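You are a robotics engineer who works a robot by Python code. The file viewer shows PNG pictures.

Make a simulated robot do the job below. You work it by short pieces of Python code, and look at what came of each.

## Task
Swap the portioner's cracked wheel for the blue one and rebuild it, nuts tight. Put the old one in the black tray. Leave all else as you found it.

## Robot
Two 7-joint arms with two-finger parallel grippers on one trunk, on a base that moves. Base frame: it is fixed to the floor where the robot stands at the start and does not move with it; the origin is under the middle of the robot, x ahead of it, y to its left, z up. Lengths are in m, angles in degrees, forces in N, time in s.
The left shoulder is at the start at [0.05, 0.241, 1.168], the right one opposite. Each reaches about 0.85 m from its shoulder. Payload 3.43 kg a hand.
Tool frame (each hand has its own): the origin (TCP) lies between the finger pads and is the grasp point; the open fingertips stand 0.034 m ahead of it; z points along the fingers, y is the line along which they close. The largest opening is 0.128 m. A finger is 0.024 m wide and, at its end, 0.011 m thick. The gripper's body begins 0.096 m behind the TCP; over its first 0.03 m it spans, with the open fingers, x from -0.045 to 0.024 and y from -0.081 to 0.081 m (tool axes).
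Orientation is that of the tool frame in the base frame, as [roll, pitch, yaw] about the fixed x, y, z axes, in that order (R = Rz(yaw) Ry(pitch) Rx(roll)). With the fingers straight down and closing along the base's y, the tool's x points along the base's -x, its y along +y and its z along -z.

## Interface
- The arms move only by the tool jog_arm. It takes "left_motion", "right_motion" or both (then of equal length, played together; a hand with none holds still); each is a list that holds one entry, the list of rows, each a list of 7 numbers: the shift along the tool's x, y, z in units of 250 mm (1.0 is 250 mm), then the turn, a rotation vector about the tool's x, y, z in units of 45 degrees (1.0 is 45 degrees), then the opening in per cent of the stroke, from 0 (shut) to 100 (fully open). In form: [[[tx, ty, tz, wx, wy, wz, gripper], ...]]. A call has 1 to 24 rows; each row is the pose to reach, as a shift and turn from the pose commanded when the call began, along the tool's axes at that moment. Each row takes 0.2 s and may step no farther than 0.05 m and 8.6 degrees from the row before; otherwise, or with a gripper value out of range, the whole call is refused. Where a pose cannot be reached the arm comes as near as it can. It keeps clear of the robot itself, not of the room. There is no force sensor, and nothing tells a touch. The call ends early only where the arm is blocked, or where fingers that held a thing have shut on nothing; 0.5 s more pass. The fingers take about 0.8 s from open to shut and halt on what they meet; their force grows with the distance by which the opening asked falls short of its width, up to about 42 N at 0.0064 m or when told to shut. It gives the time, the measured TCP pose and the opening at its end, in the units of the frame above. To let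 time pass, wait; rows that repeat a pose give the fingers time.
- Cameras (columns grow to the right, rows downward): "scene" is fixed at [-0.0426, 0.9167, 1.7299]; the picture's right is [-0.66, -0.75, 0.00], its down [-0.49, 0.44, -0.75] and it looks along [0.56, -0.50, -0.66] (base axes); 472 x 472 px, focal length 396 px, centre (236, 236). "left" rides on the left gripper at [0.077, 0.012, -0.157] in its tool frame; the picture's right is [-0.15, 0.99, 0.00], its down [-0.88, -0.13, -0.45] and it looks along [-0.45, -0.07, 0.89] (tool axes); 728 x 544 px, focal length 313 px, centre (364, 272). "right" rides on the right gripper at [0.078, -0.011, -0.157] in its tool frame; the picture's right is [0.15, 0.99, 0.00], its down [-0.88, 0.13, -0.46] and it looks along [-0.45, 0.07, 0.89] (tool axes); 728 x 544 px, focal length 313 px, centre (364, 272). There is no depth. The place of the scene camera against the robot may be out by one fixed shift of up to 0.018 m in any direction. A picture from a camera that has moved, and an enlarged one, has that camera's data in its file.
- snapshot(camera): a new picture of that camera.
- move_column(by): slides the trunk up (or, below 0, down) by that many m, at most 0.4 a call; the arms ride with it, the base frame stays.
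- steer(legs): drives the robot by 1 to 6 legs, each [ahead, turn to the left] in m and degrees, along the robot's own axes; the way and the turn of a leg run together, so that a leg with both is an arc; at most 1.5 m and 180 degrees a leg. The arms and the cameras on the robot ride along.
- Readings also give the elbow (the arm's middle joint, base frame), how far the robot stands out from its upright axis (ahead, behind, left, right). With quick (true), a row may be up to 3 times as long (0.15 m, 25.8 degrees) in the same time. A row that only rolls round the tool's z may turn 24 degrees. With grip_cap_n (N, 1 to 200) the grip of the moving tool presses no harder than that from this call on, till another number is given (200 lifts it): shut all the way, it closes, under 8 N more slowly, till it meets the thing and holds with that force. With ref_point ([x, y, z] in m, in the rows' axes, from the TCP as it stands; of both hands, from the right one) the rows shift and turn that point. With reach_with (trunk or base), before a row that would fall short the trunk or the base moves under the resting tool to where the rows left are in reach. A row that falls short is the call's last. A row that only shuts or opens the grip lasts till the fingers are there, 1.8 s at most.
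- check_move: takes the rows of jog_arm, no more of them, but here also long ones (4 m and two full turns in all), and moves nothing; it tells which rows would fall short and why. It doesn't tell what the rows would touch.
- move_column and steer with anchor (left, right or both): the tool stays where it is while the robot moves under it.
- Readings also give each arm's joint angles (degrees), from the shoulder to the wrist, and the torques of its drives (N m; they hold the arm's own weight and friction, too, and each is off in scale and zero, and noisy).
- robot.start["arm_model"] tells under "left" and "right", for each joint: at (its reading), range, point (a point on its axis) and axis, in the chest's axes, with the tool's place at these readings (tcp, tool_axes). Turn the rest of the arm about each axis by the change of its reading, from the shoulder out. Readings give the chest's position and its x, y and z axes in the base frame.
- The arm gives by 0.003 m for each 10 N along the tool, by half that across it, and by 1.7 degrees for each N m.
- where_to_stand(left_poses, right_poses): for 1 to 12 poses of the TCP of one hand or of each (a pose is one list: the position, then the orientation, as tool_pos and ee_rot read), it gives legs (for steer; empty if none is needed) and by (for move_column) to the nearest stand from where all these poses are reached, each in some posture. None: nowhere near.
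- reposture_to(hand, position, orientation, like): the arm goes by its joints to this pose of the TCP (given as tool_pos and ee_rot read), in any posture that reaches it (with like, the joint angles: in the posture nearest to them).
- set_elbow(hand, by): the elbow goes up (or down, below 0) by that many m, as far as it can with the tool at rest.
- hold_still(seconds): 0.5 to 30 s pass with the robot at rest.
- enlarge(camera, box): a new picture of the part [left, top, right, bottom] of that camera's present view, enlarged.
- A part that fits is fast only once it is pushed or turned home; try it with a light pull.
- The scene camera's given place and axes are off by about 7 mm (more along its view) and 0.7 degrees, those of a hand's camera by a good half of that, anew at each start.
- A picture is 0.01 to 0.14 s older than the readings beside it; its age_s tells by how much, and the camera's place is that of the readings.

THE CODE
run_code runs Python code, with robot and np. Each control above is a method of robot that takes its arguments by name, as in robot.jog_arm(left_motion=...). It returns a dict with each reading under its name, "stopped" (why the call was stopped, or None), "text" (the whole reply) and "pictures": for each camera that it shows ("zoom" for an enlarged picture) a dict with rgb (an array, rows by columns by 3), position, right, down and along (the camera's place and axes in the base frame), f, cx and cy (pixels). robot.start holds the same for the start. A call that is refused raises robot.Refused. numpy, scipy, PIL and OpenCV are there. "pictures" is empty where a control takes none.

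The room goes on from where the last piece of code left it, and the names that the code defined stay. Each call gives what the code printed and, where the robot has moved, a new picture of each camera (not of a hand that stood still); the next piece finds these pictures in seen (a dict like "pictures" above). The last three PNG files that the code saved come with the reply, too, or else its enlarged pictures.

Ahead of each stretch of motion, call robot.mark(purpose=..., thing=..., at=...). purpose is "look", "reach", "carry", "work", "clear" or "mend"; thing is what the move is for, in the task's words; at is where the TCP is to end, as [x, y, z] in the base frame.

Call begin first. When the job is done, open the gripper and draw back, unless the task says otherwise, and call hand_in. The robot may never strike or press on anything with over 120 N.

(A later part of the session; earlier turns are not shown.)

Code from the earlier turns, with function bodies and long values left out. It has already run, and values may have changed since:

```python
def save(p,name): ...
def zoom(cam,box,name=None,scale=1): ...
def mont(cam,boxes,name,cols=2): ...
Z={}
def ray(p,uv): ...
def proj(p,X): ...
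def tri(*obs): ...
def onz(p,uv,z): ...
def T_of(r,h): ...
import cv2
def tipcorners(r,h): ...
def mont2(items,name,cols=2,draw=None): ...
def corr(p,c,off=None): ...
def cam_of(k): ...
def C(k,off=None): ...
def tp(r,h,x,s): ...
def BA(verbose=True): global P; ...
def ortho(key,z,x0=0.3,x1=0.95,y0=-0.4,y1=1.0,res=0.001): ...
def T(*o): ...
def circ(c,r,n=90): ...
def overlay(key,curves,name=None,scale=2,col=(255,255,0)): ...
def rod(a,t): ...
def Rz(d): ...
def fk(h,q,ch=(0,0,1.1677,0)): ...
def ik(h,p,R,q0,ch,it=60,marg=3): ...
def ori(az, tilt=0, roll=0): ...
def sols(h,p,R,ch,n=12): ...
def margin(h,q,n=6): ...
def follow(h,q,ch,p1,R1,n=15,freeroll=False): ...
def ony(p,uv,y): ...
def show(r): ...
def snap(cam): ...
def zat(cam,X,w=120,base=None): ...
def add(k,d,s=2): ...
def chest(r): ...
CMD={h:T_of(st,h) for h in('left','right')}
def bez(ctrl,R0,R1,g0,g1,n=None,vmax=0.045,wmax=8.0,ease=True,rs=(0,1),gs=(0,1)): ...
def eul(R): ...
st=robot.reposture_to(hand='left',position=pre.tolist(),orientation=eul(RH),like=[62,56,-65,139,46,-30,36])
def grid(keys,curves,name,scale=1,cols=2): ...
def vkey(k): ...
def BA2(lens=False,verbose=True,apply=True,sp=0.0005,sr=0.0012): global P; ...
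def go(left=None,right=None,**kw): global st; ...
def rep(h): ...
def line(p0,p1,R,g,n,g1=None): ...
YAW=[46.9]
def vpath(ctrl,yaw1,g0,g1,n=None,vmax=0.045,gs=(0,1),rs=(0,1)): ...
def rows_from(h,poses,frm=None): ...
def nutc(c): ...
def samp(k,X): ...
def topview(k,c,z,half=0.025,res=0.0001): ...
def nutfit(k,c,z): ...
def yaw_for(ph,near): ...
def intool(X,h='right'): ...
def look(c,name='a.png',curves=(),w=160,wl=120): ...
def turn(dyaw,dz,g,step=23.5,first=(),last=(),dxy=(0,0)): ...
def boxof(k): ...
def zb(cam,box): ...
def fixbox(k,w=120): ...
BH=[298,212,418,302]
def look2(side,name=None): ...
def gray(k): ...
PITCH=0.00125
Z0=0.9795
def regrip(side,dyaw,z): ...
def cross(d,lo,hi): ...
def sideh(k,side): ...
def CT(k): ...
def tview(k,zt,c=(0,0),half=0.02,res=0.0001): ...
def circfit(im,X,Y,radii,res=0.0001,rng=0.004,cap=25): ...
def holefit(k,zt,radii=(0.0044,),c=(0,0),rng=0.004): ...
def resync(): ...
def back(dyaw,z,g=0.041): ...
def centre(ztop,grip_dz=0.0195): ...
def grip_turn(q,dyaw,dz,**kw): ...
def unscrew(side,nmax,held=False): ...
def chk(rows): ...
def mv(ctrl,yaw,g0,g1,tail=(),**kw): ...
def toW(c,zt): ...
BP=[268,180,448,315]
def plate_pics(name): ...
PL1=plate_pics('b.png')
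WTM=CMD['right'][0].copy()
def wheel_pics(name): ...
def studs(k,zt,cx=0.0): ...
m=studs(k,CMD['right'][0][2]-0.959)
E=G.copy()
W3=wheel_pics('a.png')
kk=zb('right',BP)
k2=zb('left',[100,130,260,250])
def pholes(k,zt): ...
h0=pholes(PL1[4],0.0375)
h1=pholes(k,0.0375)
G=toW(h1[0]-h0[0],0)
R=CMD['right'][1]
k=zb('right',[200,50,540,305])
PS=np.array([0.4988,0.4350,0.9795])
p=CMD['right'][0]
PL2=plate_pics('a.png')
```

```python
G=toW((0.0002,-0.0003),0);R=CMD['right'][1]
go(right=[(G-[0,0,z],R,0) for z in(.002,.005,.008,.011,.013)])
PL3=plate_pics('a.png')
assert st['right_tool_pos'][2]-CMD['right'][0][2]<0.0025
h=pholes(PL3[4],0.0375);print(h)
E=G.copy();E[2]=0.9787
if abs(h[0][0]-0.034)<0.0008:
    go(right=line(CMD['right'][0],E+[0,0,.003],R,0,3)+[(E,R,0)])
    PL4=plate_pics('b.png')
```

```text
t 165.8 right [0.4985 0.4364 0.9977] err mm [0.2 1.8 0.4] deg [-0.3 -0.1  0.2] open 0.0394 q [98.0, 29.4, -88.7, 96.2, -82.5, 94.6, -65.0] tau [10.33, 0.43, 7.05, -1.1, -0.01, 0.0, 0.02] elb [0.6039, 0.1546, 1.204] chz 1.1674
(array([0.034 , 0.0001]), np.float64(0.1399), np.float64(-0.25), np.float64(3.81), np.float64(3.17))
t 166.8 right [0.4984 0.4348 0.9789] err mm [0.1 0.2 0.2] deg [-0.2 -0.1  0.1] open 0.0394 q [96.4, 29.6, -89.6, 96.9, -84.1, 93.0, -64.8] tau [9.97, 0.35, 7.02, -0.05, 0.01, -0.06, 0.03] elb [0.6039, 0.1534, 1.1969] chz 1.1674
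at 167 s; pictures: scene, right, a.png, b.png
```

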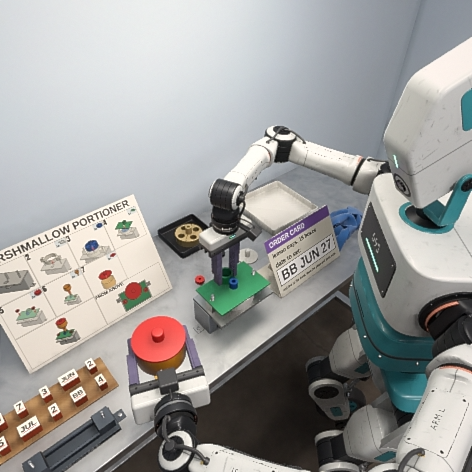

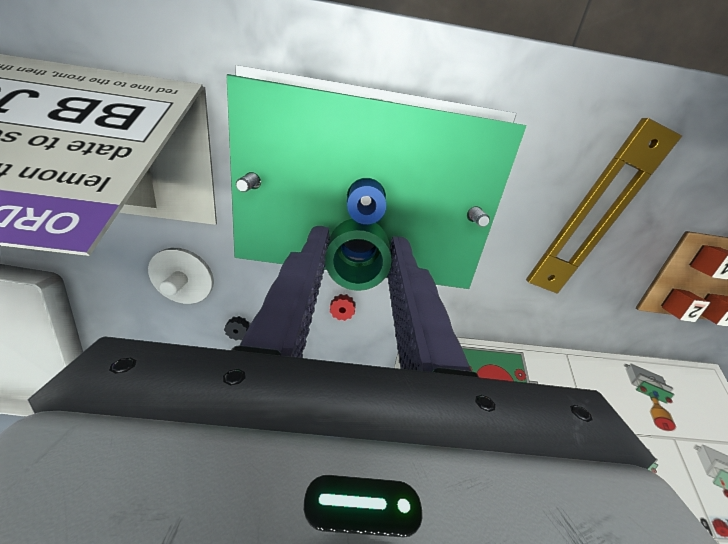

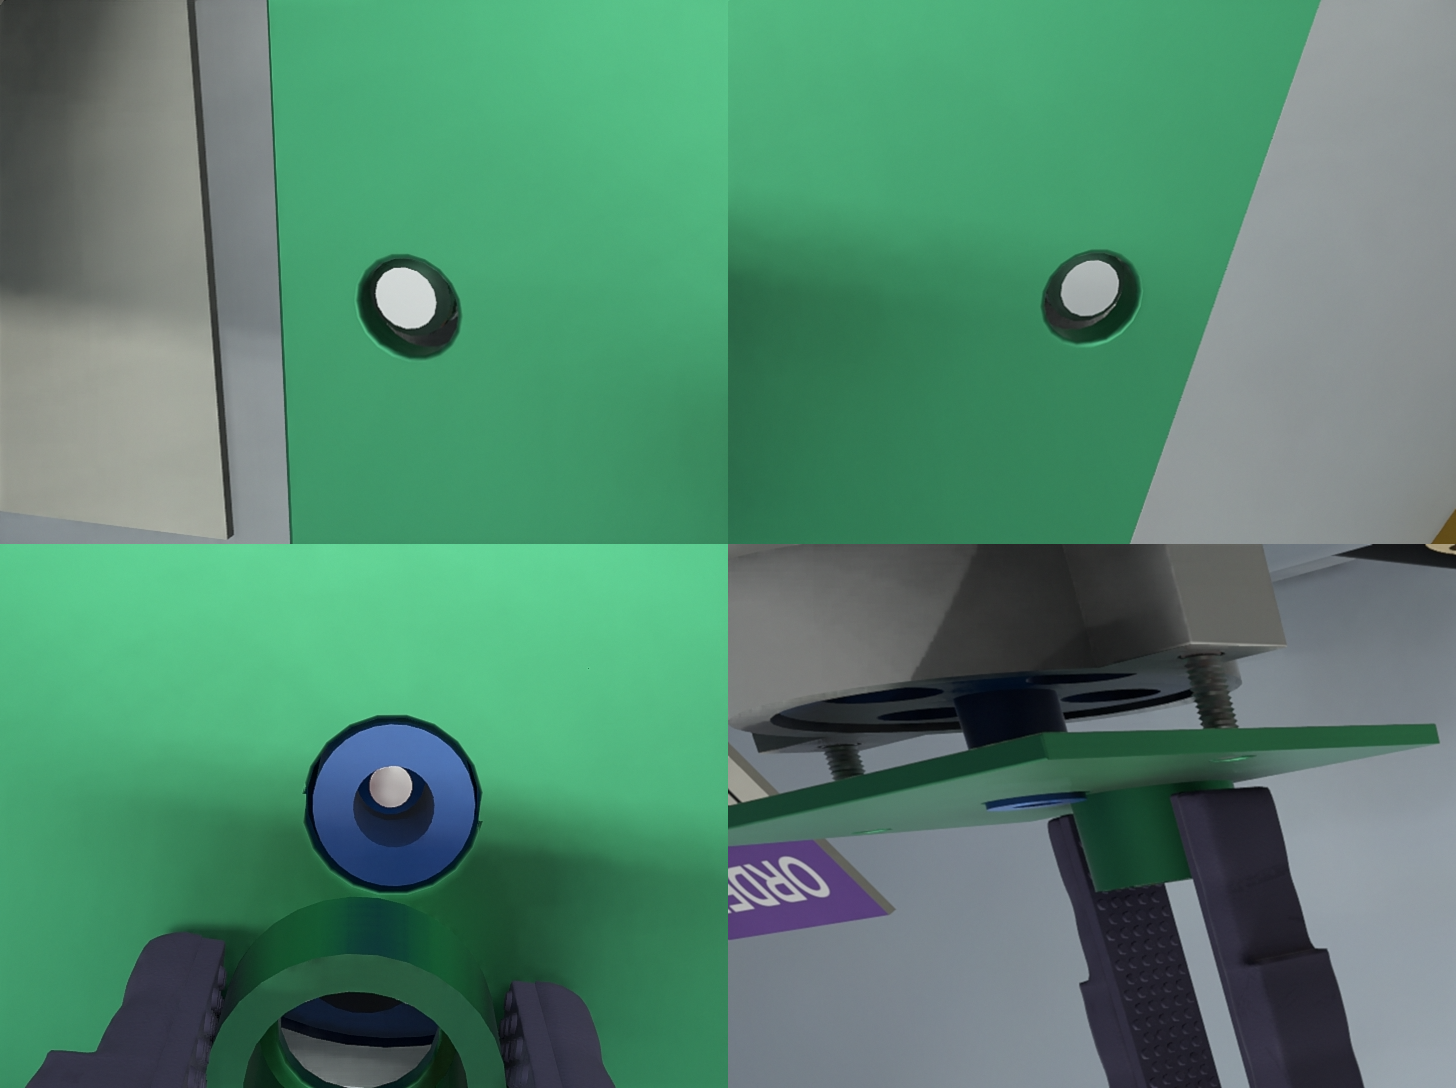

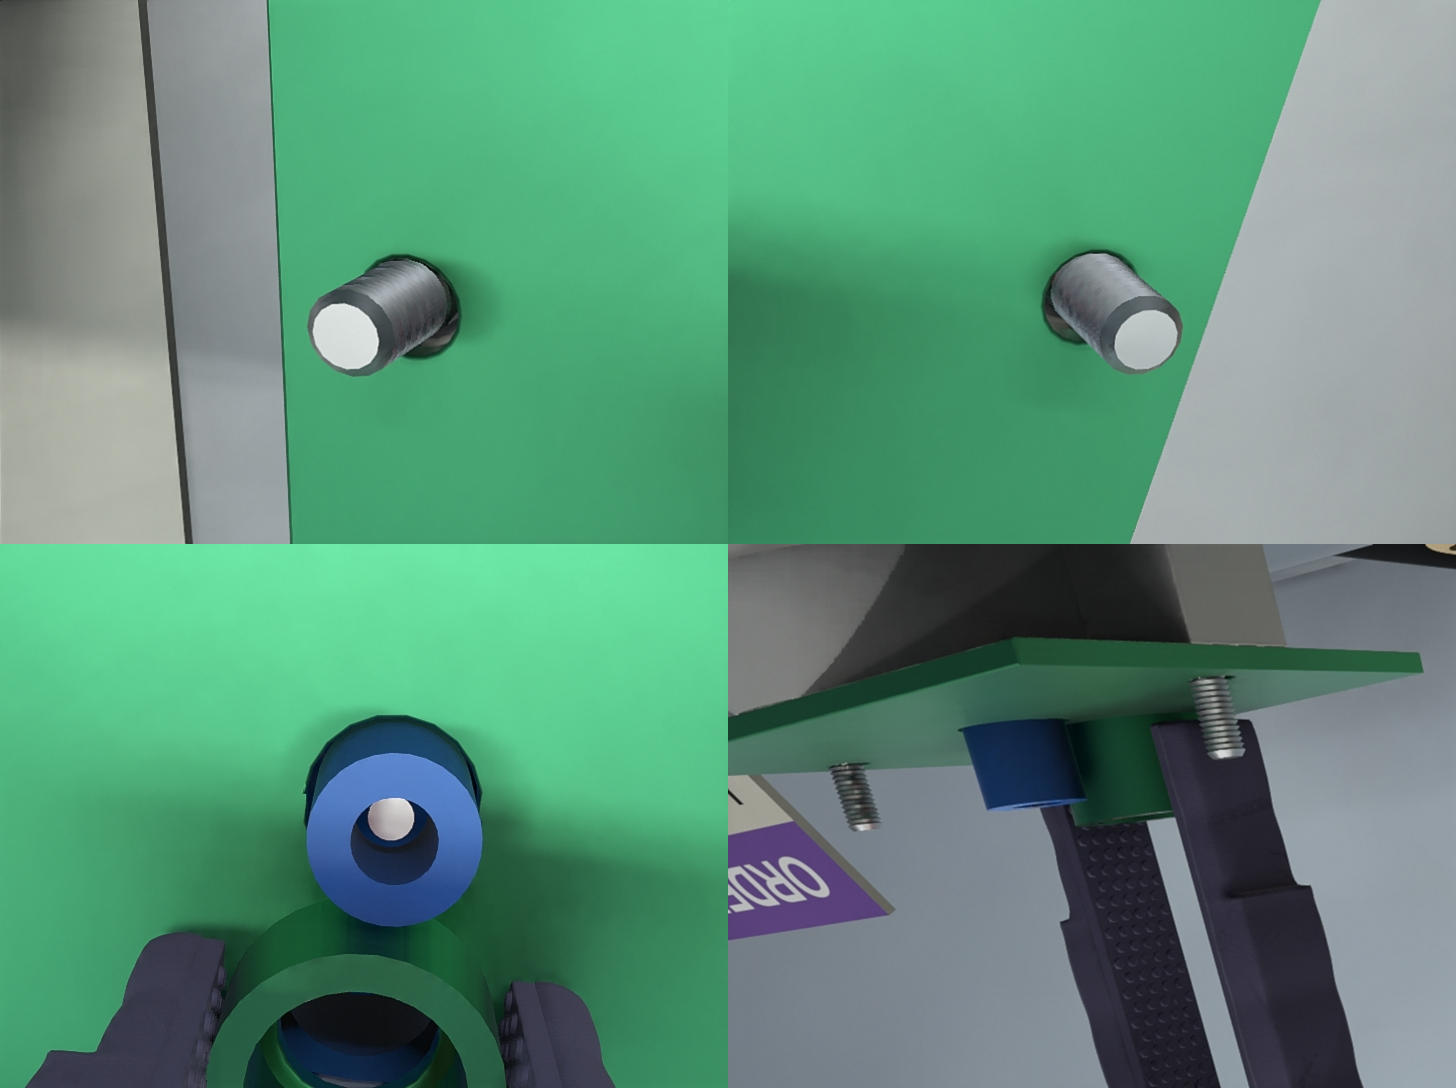

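```python
robot.mark(purpose='clear',thing='green plate',at=(E+[0,0,.04]).tolist())
go(right=[(E,R,0.054)]);resync()
q=np.array([0.6200,0.4296,0.8583])
robot.mark(purpose='reach',thing='left nut',at=q.tolist())
mv([E+[0,0,.055],q+[0,0,.175],q+[0,0,.08],q+[0,0,.028]],5,0.054,0.046,tail=[q+[0,0,z] for z in(.016,.006,0)],gs=(0.3,0.8))
resync()
k=zb('right',BH);k2=zb('left',[100,130,260,250]);print(holefit(k,0.0195));grid([k,k2],[],'a.png')
```

```text
t 167.6 right [0.4984 0.4349 0.9789] err mm [0.1 0.3 0.2] deg [-0.2 -0.1  0.1] open 0.0545 q [96.3, 29.6, -89.6, 96.8, -84.1, 93.0, -64.8] tau [9.84, -0.05, 6.35, -0.57, -0.02, 0.04, 0.03] elb [0.6039, 0.1534, 1.1969] chz 1.1674
11 rows
t 170.2 right [0.6213 0.4308 0.8586] err mm [1.3 1.2 0.3] deg [-0.2  -0.02  0.1 ] open 0.0451 q [84.4, 33.5, -94.8, 78.2, -93.0, 81.6, -93.2] tau [10.63, 0.66, 5.81, 1.02, -0.08, -0.06, 0.05] elb [0.61, 0.1359, 1.1379] chz 1.1677
(array([-0.0006, -0.0015]), np.float64(4.62))
at 170 s; pictures: scene, right, a.png
```

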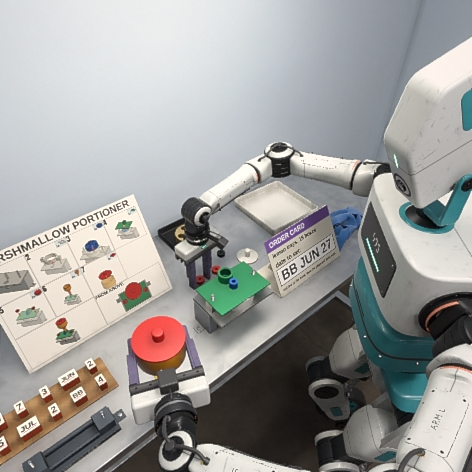

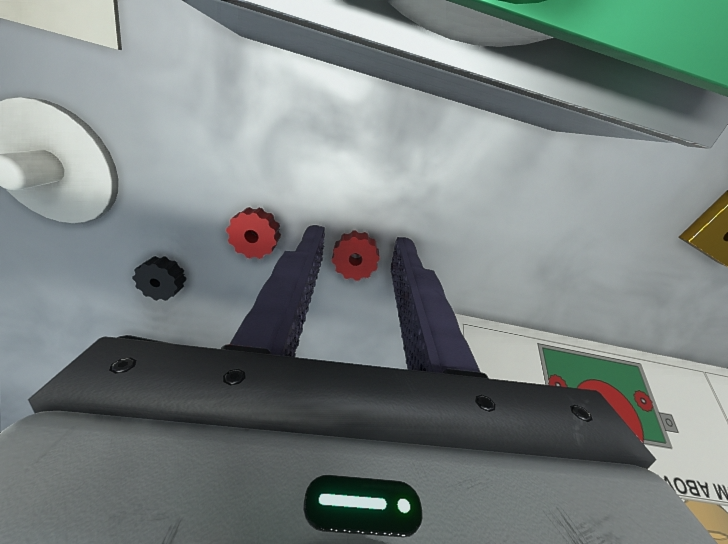

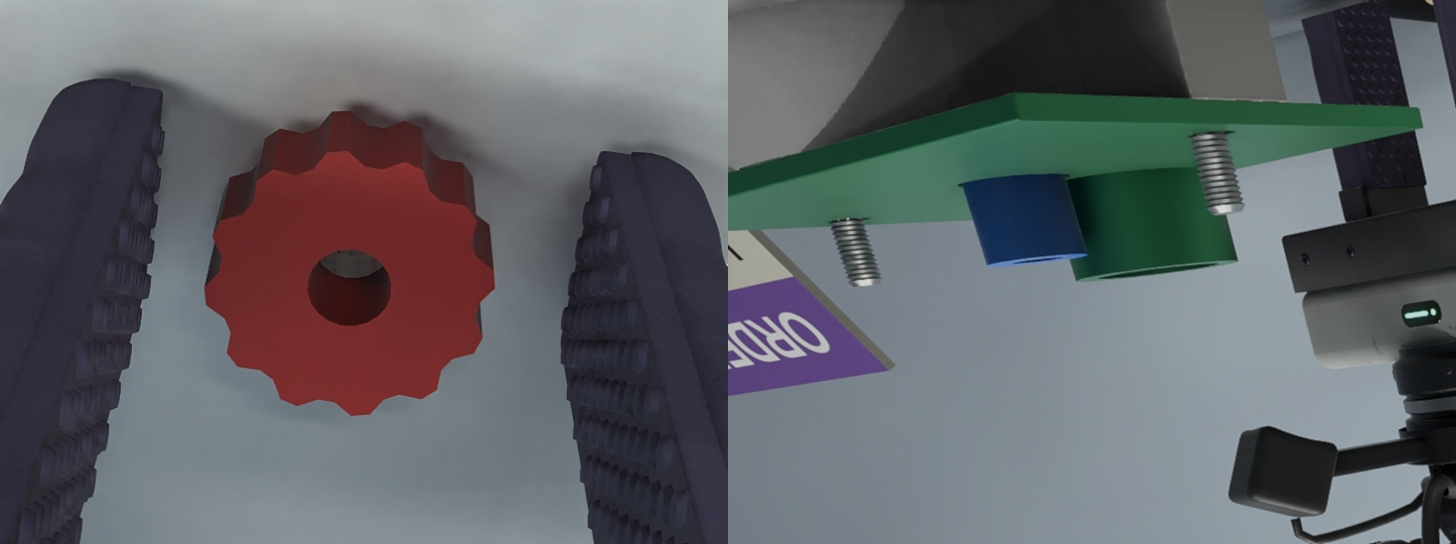

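```python
c,s=holefit(k,0.0195);G=toW(c,0);R=CMD['right'][1]
go(right=[(G,R,0.038),(G,R,0)])
k=zb('right',BH);cn,s=holefit(k,0.0195);print(cn,s);assert s>2.5 and np.linalg.norm(cn)<0.0012
STUD={'L':np.array([0.4670,0.5050]),'R':np.array([0.4645,0.3652])}
N=np.array([*STUD['L'],0.985])
robot.mark(purpose='carry',thing='left nut',at=N.tolist())
resync()
mv([G+[0,0,.09],G+[-0.01,0.005,.185],N+[0,0,.06],N+[0,0,.024]],97.6,0,0,tail=[N+[0,0,.017]])
resync()
def nut_align(side):
    k=look2(side);pz=CMD['right'][0][2];p,R=CMD['right']
    kk=zb('right',[280,70,520,250]) if side=='L' else zb('right',[240,160,480,340])
    ks=zb('scene',[190,240,280,330]);grid([*k,kk,ks],[],'a.png');return k,kk
k,kk=nut_align('L');pz=CMD['right'][0][2];p,R=CMD['right']
print('nut',holefit(k[0],0.0195))
e=(R.T@(np.array([*(STUD['L']+STUD['R'])/2,0.952])-np.array([*STUD['L'],pz])))
c,s=holefit(kk,e[2],(0.003,),c=e[:2]);print('stud from spindle',c-e[:2],s)
print('spindle vs studs at plate grip',holefit(PL4[2],0.9793-0.952,(0.003,),c=(0.034,0)),studs(PL4[4],0.9793-0.959,0.034))
```

```text
t 171.3 right [0.6203 0.4288 0.8582] err mm [-1.1  0.  -0.2] deg [-0.19 -0.12  0.1 ] open 0.0269 q [84.4, 33.9, -94.8, 78.6, -93.1, 81.6, -93.1] tau [10.55, 0.1, 5.97, 0.69, -0.01, 0.0, 0.04] elb [0.609, 0.131, 1.141] chz 1.1677
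[-0.0006 -0.    ] 4.04
13 rows
t 174.4 right [0.4672 0.5059 1.0018] err mm [ 0.2  0.9 -0.2] deg [-0.08  0.59  0.1 ] open 0.0269 q [96.8, 15.2, -86.8, 80.6, -84.0, 95.8, -164.9] tau [10.54, 0.25, 5.92, -0.06, -0.03, -0.03, 0.08] elb [0.5671, 0.2236, 1.2044] chz 1.1665
nut (array([-0.0006, -0.    ]), np.float64(3.8))
stud from spindle [0.0011 0.0009] 3.57
spindle vs studs at plate grip (array([ 0.0348, -0.0002]), np.float64(3.87)) (array([ 0.0347, -0.0002]), np.float64(0.1399), np.float64(-0.16), np.float64(4.3), np.float64(4.23))
at 174 s; pictures: scene, right, a.png
```

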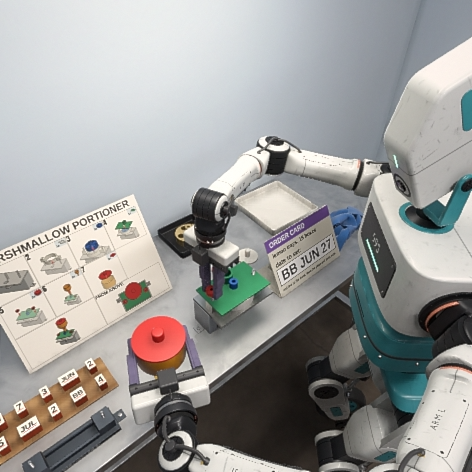

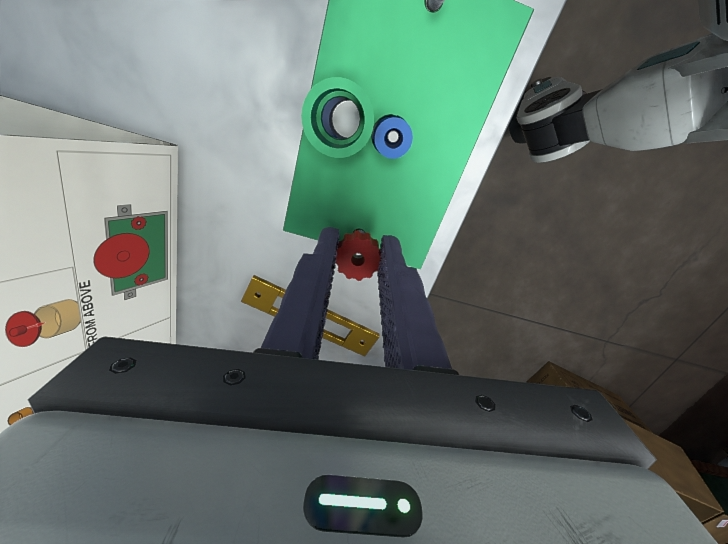

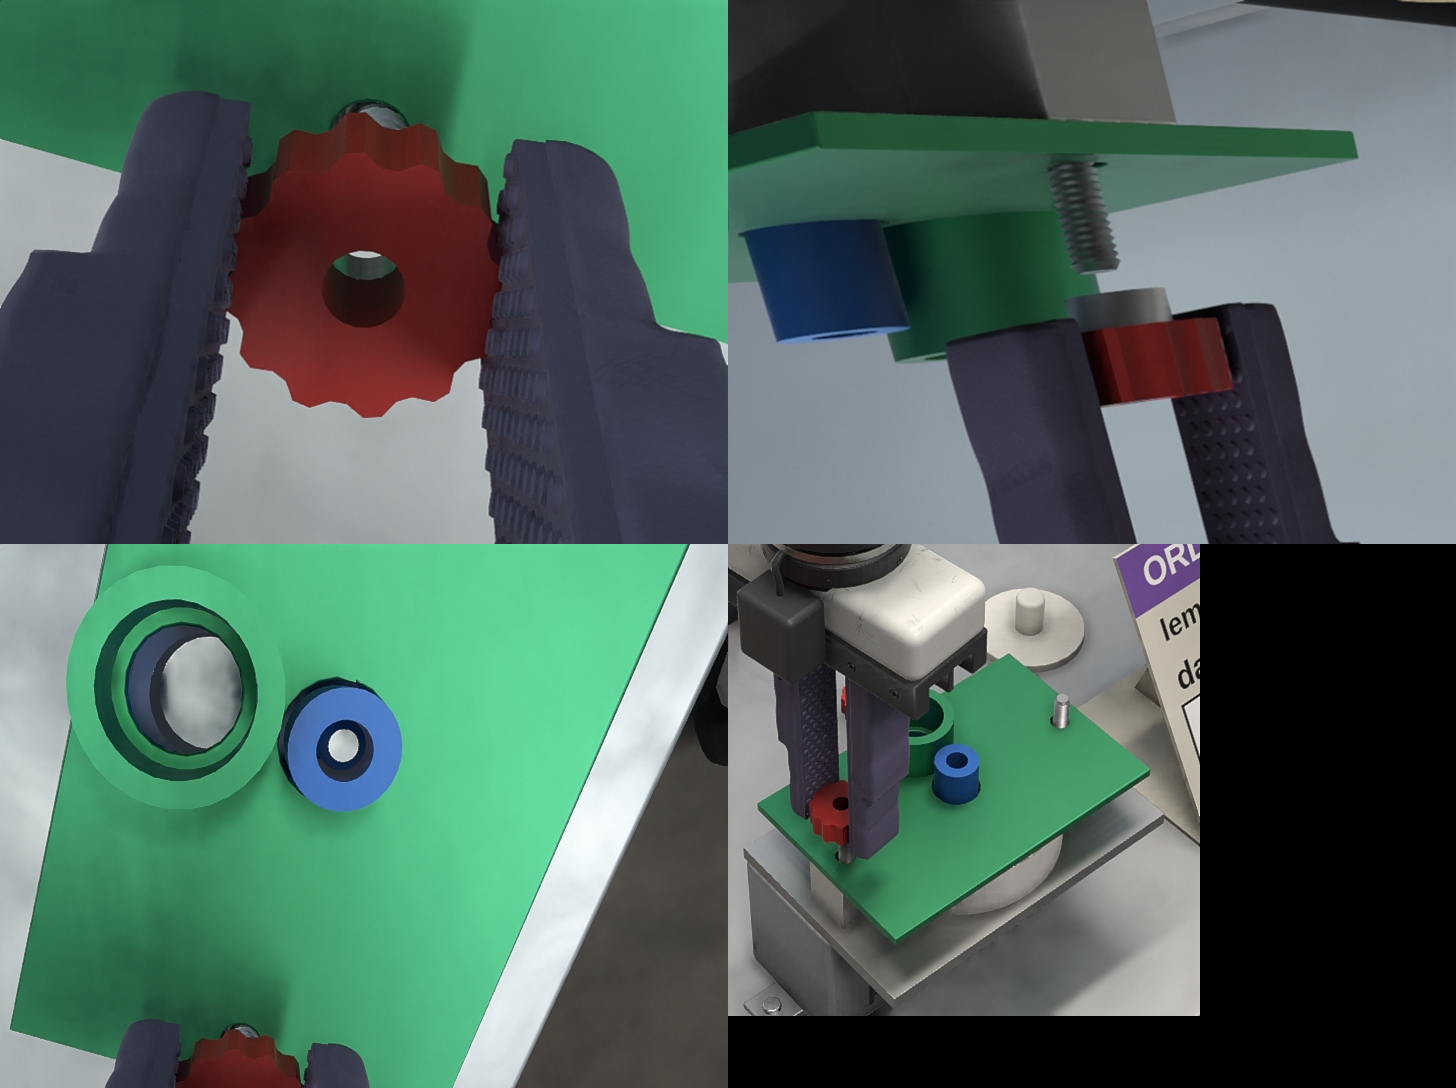

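```python
G=toW((0.0016,0.0009),0);R=CMD['right'][1]
zs=[1.001,0.999,0.997,0.9945,0.991,0.9875,0.985]
go(right=[(np.array([*G[:2],z]),R,0) for z in zs])
k=look2('L','a.png');print(holefit(k[0],0.0195),sideh(k[1],'L'))
```

```text
t 176.2 right [0.4667 0.5034 0.9851] err mm [ 0.3 -0.3  0.1] deg [-0.01  0.1   0.  ] open 0.0269 q [95.5, 15.7, -87.8, 82.2, -85.3, 94.4, -164.0] tau [10.09, 1.26, 5.6, 0.6, 0.21, 0.75, 0.07] elb [0.566, 0.2225, 1.1958] chz 1.1672
(array([-0.0006, -0.    ]), np.float64(3.23)) 5.3317007251228805
at 176 s; pictures: scene, right, a.png
```

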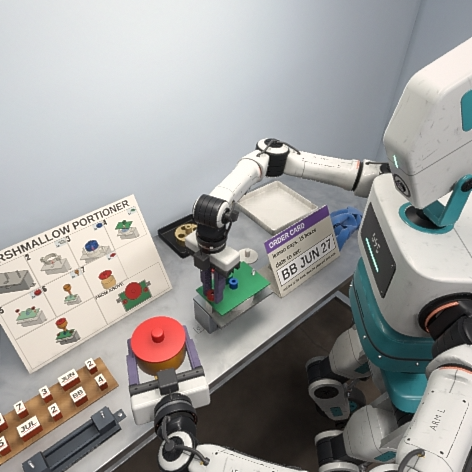

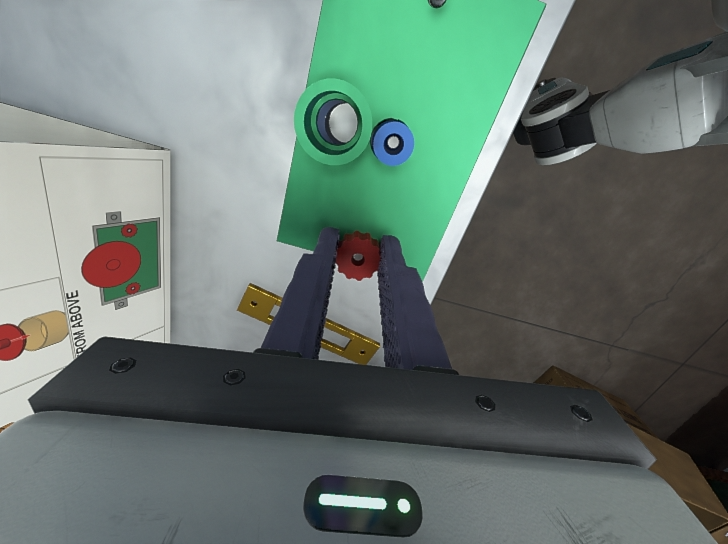

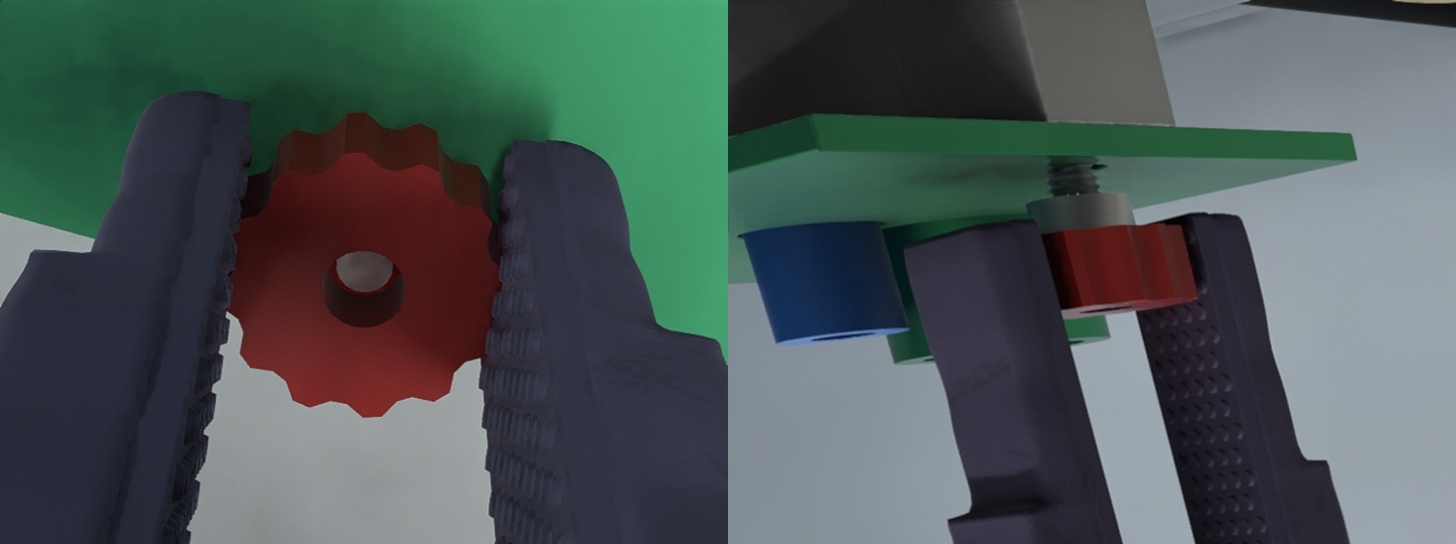

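```python
robot.mark(purpose='work',thing='left nut',at=[*STUD['L'],0.9795])
def start_thread(cn,dz0=-0.001):
    p,R=CMD['right'];o=np.array([*cn,0]);cen=p+R@o+[0,0,dz0];y0=YAW[0]
    angs=np.cumsum([4,8,16]+[290/13]*13+[12])
    rows=[(cen+[0,0,-PITCH*1.2*a/360]-ori(y0-a)@o,ori(y0-a),0) for a in angs]
    go(right=rows);YAW[0]=y0-330
start_thread((-0.0006,0))
k=look2('L','a.png');print(holefit(k[0],0.0195),sideh(k[1],'L'))
```

```text
t 180.2 right [0.4678 0.5043 0.9847] err mm [1.1 0.4 2.1] deg [ 0.06 -0.08 -0.4 ] open 0.0269 q [105.2, 14.8, -101.7, 82.0, -74.5, 84.6, 164.7] tau [9.64, 1.56, 4.4, -0.23, 0.14, 0.66, 0.08] elb [0.5638, 0.2185, 1.2441] chz 1.1671
(array([-0.0006, -0.0001]), np.float64(3.62)) 4.138377020750843
at 180 s; pictures: scene, right, a.png
```

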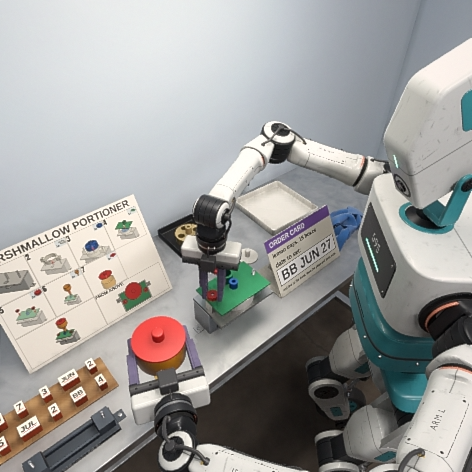

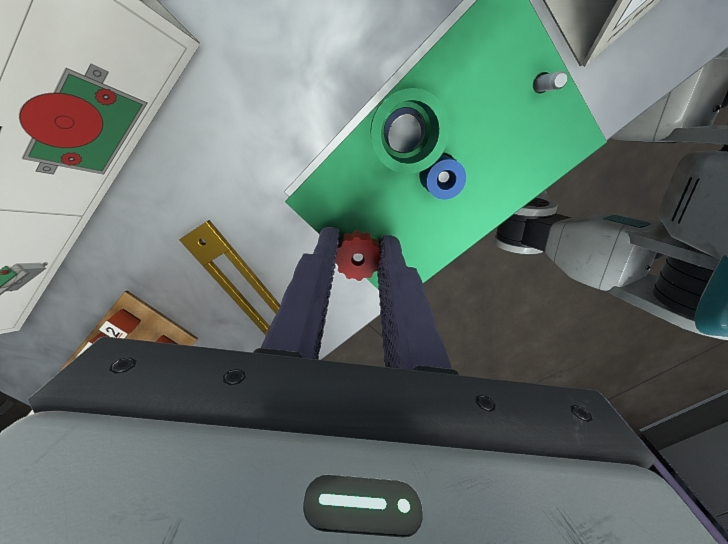

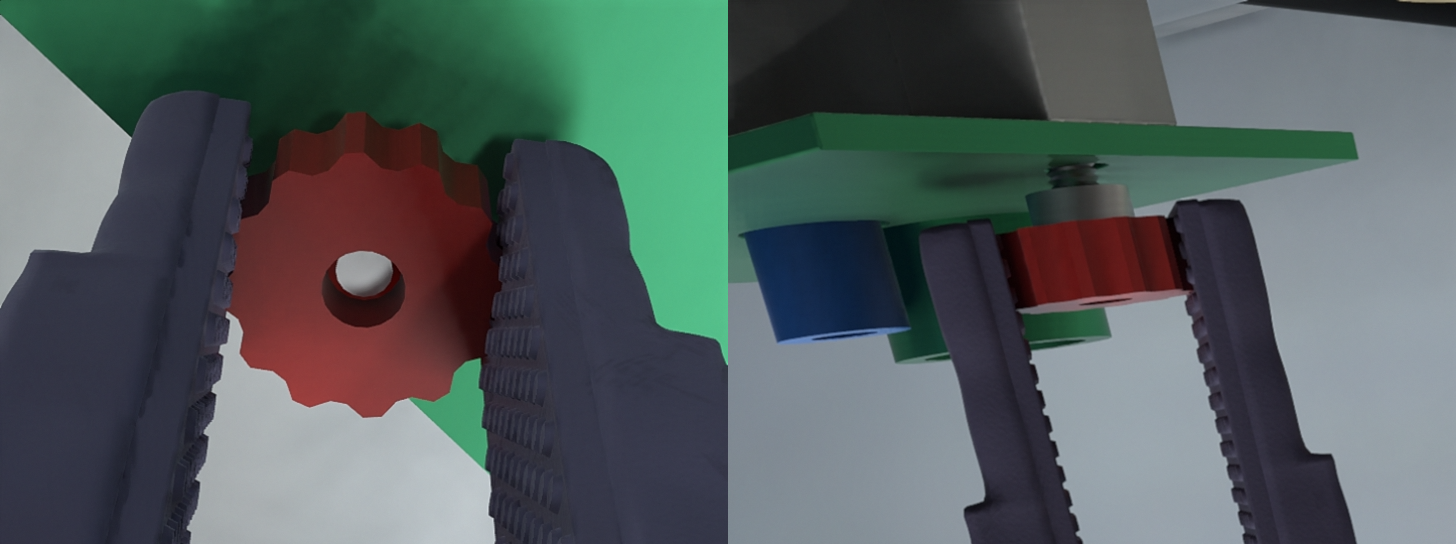

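```python
HC={'L':4.14}
def screw(side,n):
    for i in range(n):
        if HC[side]<1.4: break
        rise=HC[side]/1000
        back(330,Z0+rise);grip_turn(centre(0.960+rise),-330,-330/360*PITCH-0.0003,first=(12,),last=(12,))
        k=look2(side,'a.png');h=sideh(k[1],side);print('== height',round(h,2),k);d=HC[side]-h;HC[side]=h
        if not 0.8<d<1.6: break
screw('L',3)
```

```text
t 184.3 right [0.4675 0.5034 0.985 ] err mm [ 0.8 -0.5  1.4] deg [0.07 0.21 0.2 ] open 0.0409 q [94.9, 15.8, -87.3, 82.0, -85.7, 94.6, -164.3] tau [10.86, -0.34, 6.39, -0.49, 0.07, 0.1, 0.02] elb [0.5698, 0.2223, 1.1936] chz 1.1674
   nut in hand mm [-1.7  0.6] 3.74
t 188.2 right [0.4664 0.5048 0.9816] err mm [ 0.1 -0.4 -0.6] deg [ 0.04 -0.22 -0.1 ] open 0.0283 q [104.2, 14.8, -100.9, 82.0, -75.6, 85.1, 164.6] tau [9.75, 0.11, 4.92, -0.44, 0.4, 0.25, 0.04] elb [0.5607, 0.2185, 1.2395] chz 1.1675
== height 2.96 ('r274', 'l275')
t 192.1 right [0.4666 0.5039 0.9821] err mm [ 0.3 -1.3 -0.4] deg [-0.01  0.1   0.1 ] open 0.0414 q [94.5, 15.5, -87.2, 82.0, -86.1, 94.6, -164.0] tau [10.59, 0.35, 6.05, 0.05, -0.04, 0.01, 0.0] elb [0.5697, 0.2236, 1.1916] chz 1.1674
   nut in hand mm [-0.6 -0.3] 3.75
t 196.6 right [0.4664 0.5065 0.9807] err mm [-0.3  1.3 -0.3] deg [-0.14  0.02 -0.1 ] open 0.0284 q [104.4, 14.5, -101.3, 81.4, -74.8, 85.0, 164.2] tau [10.99, 0.06, 5.8, -1.47, 0.01, -0.19, 0.06] elb [0.5604, 0.2237, 1.2391] chz 1.1682
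== height 1.74 ('r277', 'l278')
t 200.5 right [0.466  0.5068 0.9805] err mm [-0.7  1.6 -0.7] deg [-0.11  0.09 -0.  ] open 0.0404 q [94.3, 15.2, -87.0, 81.5, -86.4, 94.7, -164.2] tau [11.1, 0.08, 6.05, -0.22, -0.01, 0.06, 0.06] elb [0.5678, 0.2239, 1.1919] chz 1.1686
   nut in hand mm [ 0.7 -0.1] 3.35
t 204.9 right [0.4665 0.5063 0.9805] err mm [-0.   1.   0.7] deg [-0.16 -0.12 -0.1 ] open 0.0265 q [103.6, 14.7, -100.2, 81.5, -75.9, 85.7, 164.6] tau [9.93, 0.23, 4.69, -1.51, 0.02, 0.21, 0.09] elb [0.5622, 0.221, 1.2368] chz 1.1684
== height 0.54 ('r280', 'l281')
at 205 s; pictures: scene, right, a.png
```

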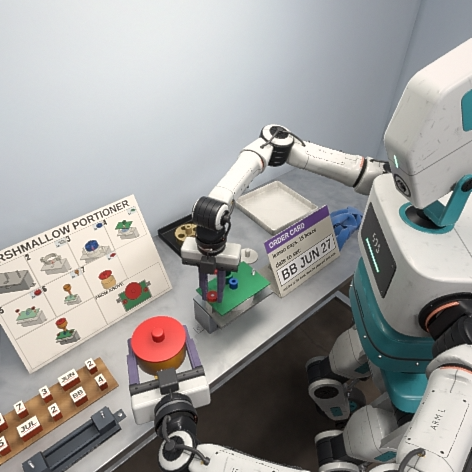

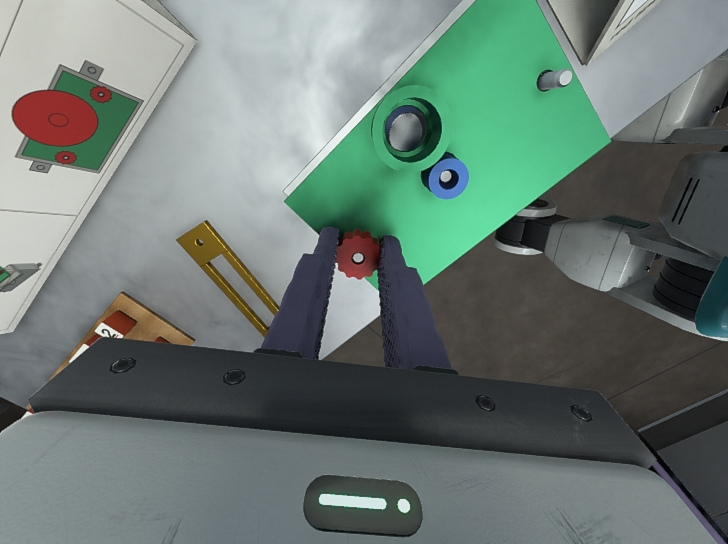

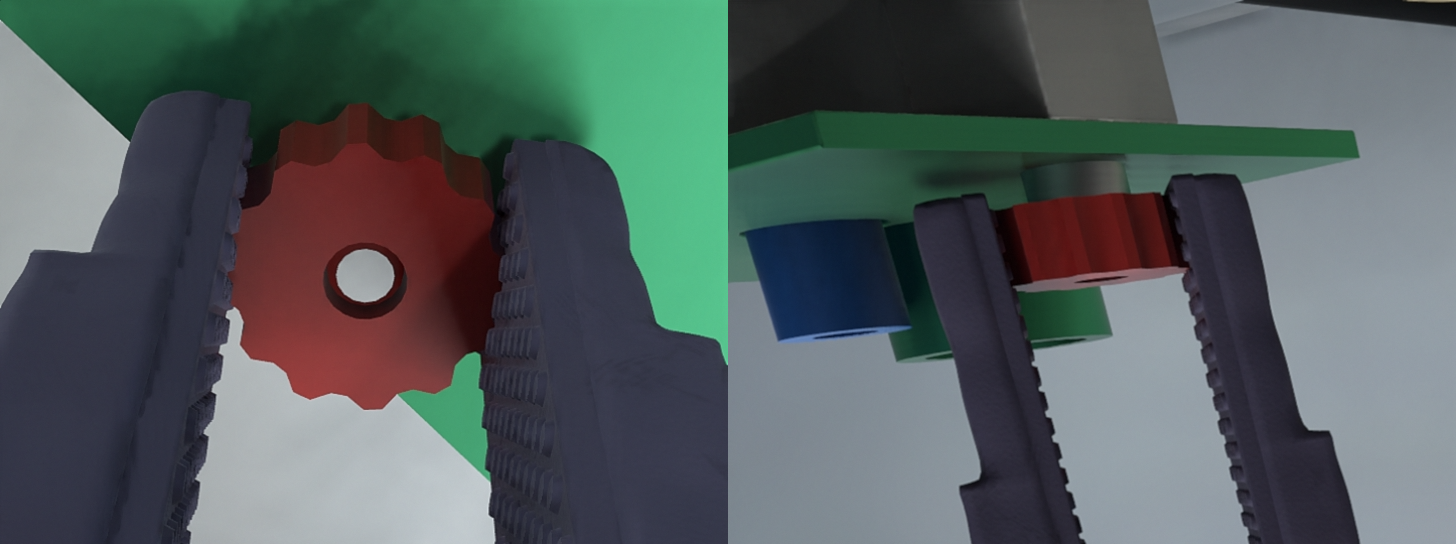

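```python
def lobephase(k,zt=0.0195):
    c,s=holefit(k,zt);an=np.radians(np.arange(135,225,0.5));rr=np.arange(0.012,0.0165,0.00005)
    A,Rr=np.meshgrid(an,rr,indexing='ij');uv=proj(CT(k),np.stack([c[0]+Rr*np.cos(A),c[1]+Rr*np.sin(A),np.full_like(A,zt)],-1)).astype(np.float32)
    im=cv2.remap(np.asarray(Z[k]['rgb']).astype(np.float32),uv[...,0]-0.5,uv[...,1]-0.5,cv2.INTER_LINEAR)
    r=(im[...,0]>1.25*im[...,1]).sum(1).astype(float);F=((r-r.mean())*np.exp(12j*an)).mean()
    return round(np.degrees(np.angle(F))/12%30,1)
def status(side):
    k=look2(side,'a.png');print('== yaw',round(YAW[0],1),'height',round(sideh(k[1],side),2),'lobes in hand',lobephase(k[0]),'tau7',st['right_joint torques'][6]);return k
print(lobephase('r280'),lobephase('r146'))
back(240,Z0+0.0005);grip_turn(centre(0.9605),-125,-0.0006,first=(12,),last=(12,6));status('L')
if abs(st['right_joint torques'][6])<0.3:
    go(right=turn(-20,-0.0001,0,step=7));status('L')
```

```text
18.9 14.9
t 207.9 right [0.4665 0.5044 0.9814] err mm [-0.  -0.9  1.4] deg [ 0.21 -0.07  0.1 ] open 0.0406 q [95.8, 15.6, -89.2, 82.2, -85.0, 92.9, -74.0] tau [10.39, -0.26, 6.24, -0.59, 0.0, 0.08, 0.06] elb [0.5684, 0.2246, 1.1958] chz 1.1685
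   nut in hand mm [0.4 0.7] 4.18
t 210.3 right [0.4664 0.5065 0.9802] err mm [0.4 1.  0.8] deg [ 0.13 -0.18  0.2 ] open 0.0287 q [99.0, 15.2, -93.7, 81.9, -81.5, 89.9, 50.6] tau [10.79, -0.44, 5.79, 0.23, 0.33, 0.25, 0.15] elb [0.5679, 0.2238, 1.2156] chz 1.1679
== yaw -117.4 height -3.86 lobes in hand 18.7 tau7 0.15
t 211.2 right [0.4654 0.5051 0.9789] err mm [-0.6 -0.4 -0.4] deg [-0.  -0.  -0.1] open 0.0277 q [99.9, 15.1, -95.2, 81.8, -80.2, 89.0, 70.7] tau [10.79, 0.16, 5.76, -1.47, -0.18, 0.02, 0.03] elb [0.5651, 0.2235, 1.2184] chz 1.1687
== yaw -137.4 height -3.49 lobes in hand 8.1 tau7 0.03
at 211 s; pictures: scene, right, a.png
```

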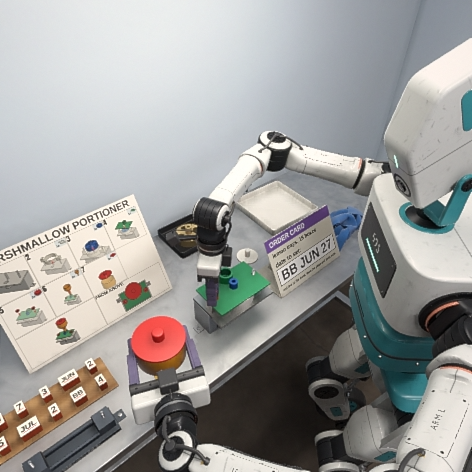

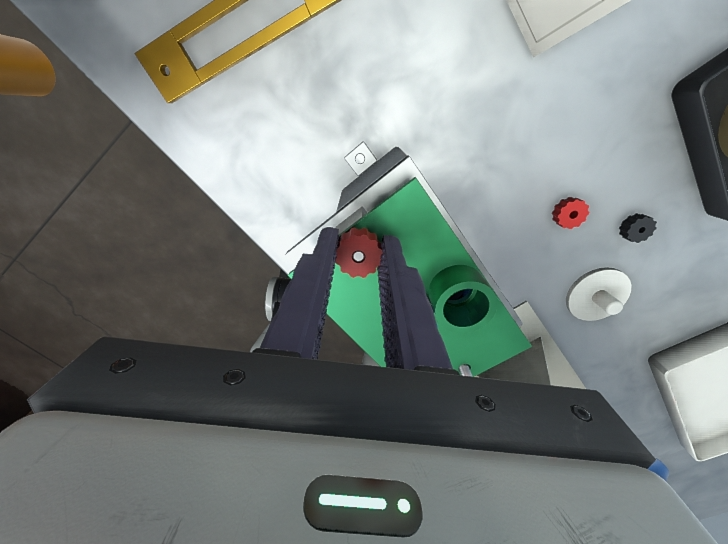

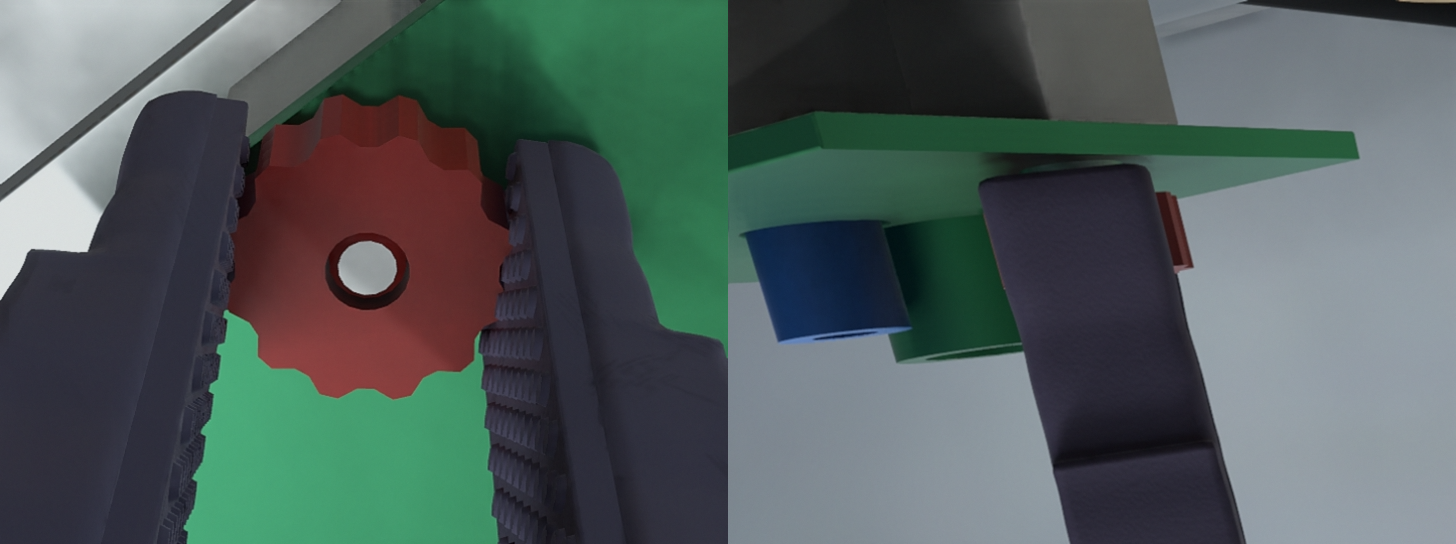

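```python
def status(side):
    k=look2(side,'a.png');ph=lobephase(k[0]);c,_=holefit(k[0],0.0195);c2,_=holefit(k[0],0.0195,(0.0031,))
    print('== yaw',round(YAW[0],1),'height',round(sideh(k[1],side),2),'lobes in hand',ph,'in world',round((YAW[0]-ph)%30,1),'tau7',st['right_joint torques'][6],'nut',c,'stud-hole',c2-c);return k
go(right=turn(-22,0,0,step=7.5));status('L')
go(right=turn(-14,0,0,step=7.5));status('L')
print(holefit('r168',0.0195,(0.0031,))[0]-holefit('r168',0.0195)[0])
```

```text
t 212.1 right [0.4655 0.5054 0.9789] err mm [-0.5 -0.1 -0.4] deg [ 0.04 -0.09  1.  ] open 0.0267 q [100.4, 15.1, -95.9, 81.7, -79.5, 88.4, 91.3] tau [10.96, 1.59, 5.45, -2.13, -0.09, 0.43, 0.41] elb [0.5667, 0.2244, 1.2224] chz 1.1687
== yaw -159.4 height -3.22 lobes in hand 3.5 in world 17.1 tau7 0.41 nut [ 0.0012 -0.    ] stud-hole [0.0004 0.    ]
t 212.9 right [0.4656 0.5055 0.9789] err mm [-0.4 -0.  -0.4] deg [-0.1  -0.01  1.5 ] open 0.0271 q [100.8, 15.1, -96.5, 81.7, -79.1, 87.9, 104.8] tau [10.74, 1.21, 5.4, -2.6, 0.02, 0.31, 0.59] elb [0.5648, 0.218, 1.2238] chz 1.1687
== yaw -173.4 height 12.92 lobes in hand 2.2 in world 4.4 tau7 0.59 nut [ 0.0011 -0.    ] stud-hole [0.0004 0.    ]
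[ 0.0004 -0.0001]
at 213 s; pictures: scene, right, a.png
```

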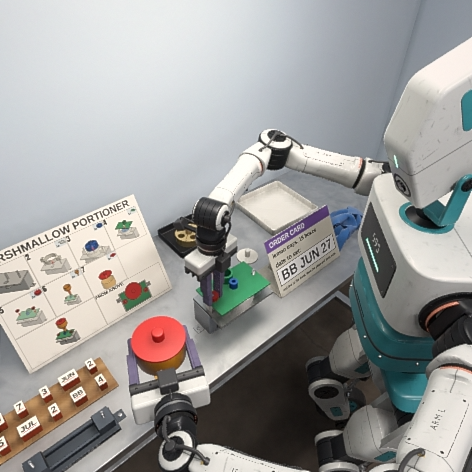

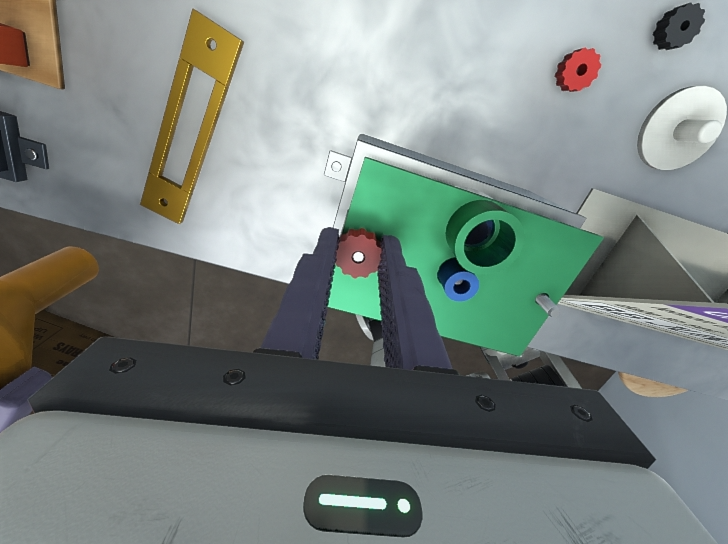

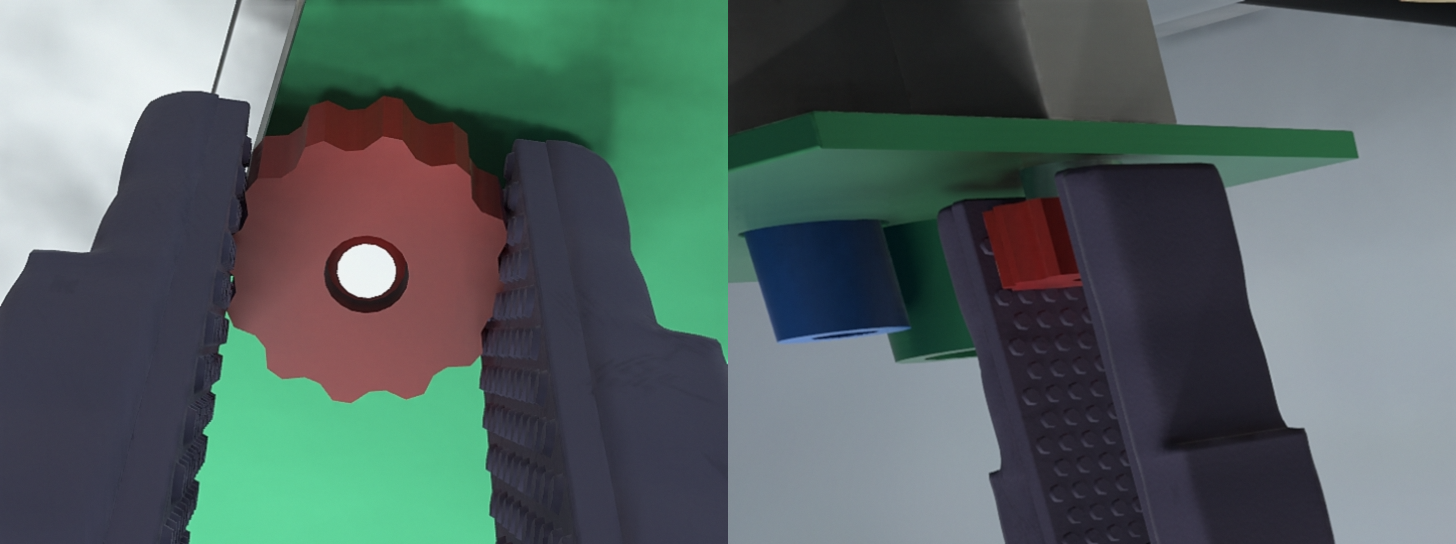

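```python
go(right=turn(-14,0,0,step=7.5));status('L')
```

```text
t 213.6 right [0.4656 0.5056 0.9788] err mm [-0.4  0.1 -0.5] deg [ 0.2  -0.02  1.  ] open 0.0281 q [101.2, 15.1, -97.1, 81.8, -78.6, 87.4, 119.1] tau [10.58, 2.2, 5.26, -1.49, 0.07, 0.49, 0.55] elb [0.5617, 0.2225, 1.2259] chz 1.1687
== yaw -187.4 height 0.1 lobes in hand 24.9 in world 27.7 tau7 0.55 nut [ 0.0012 -0.    ] stud-hole [0.0004 0.    ]
at 214 s; pictures: scene, right, a.png
```

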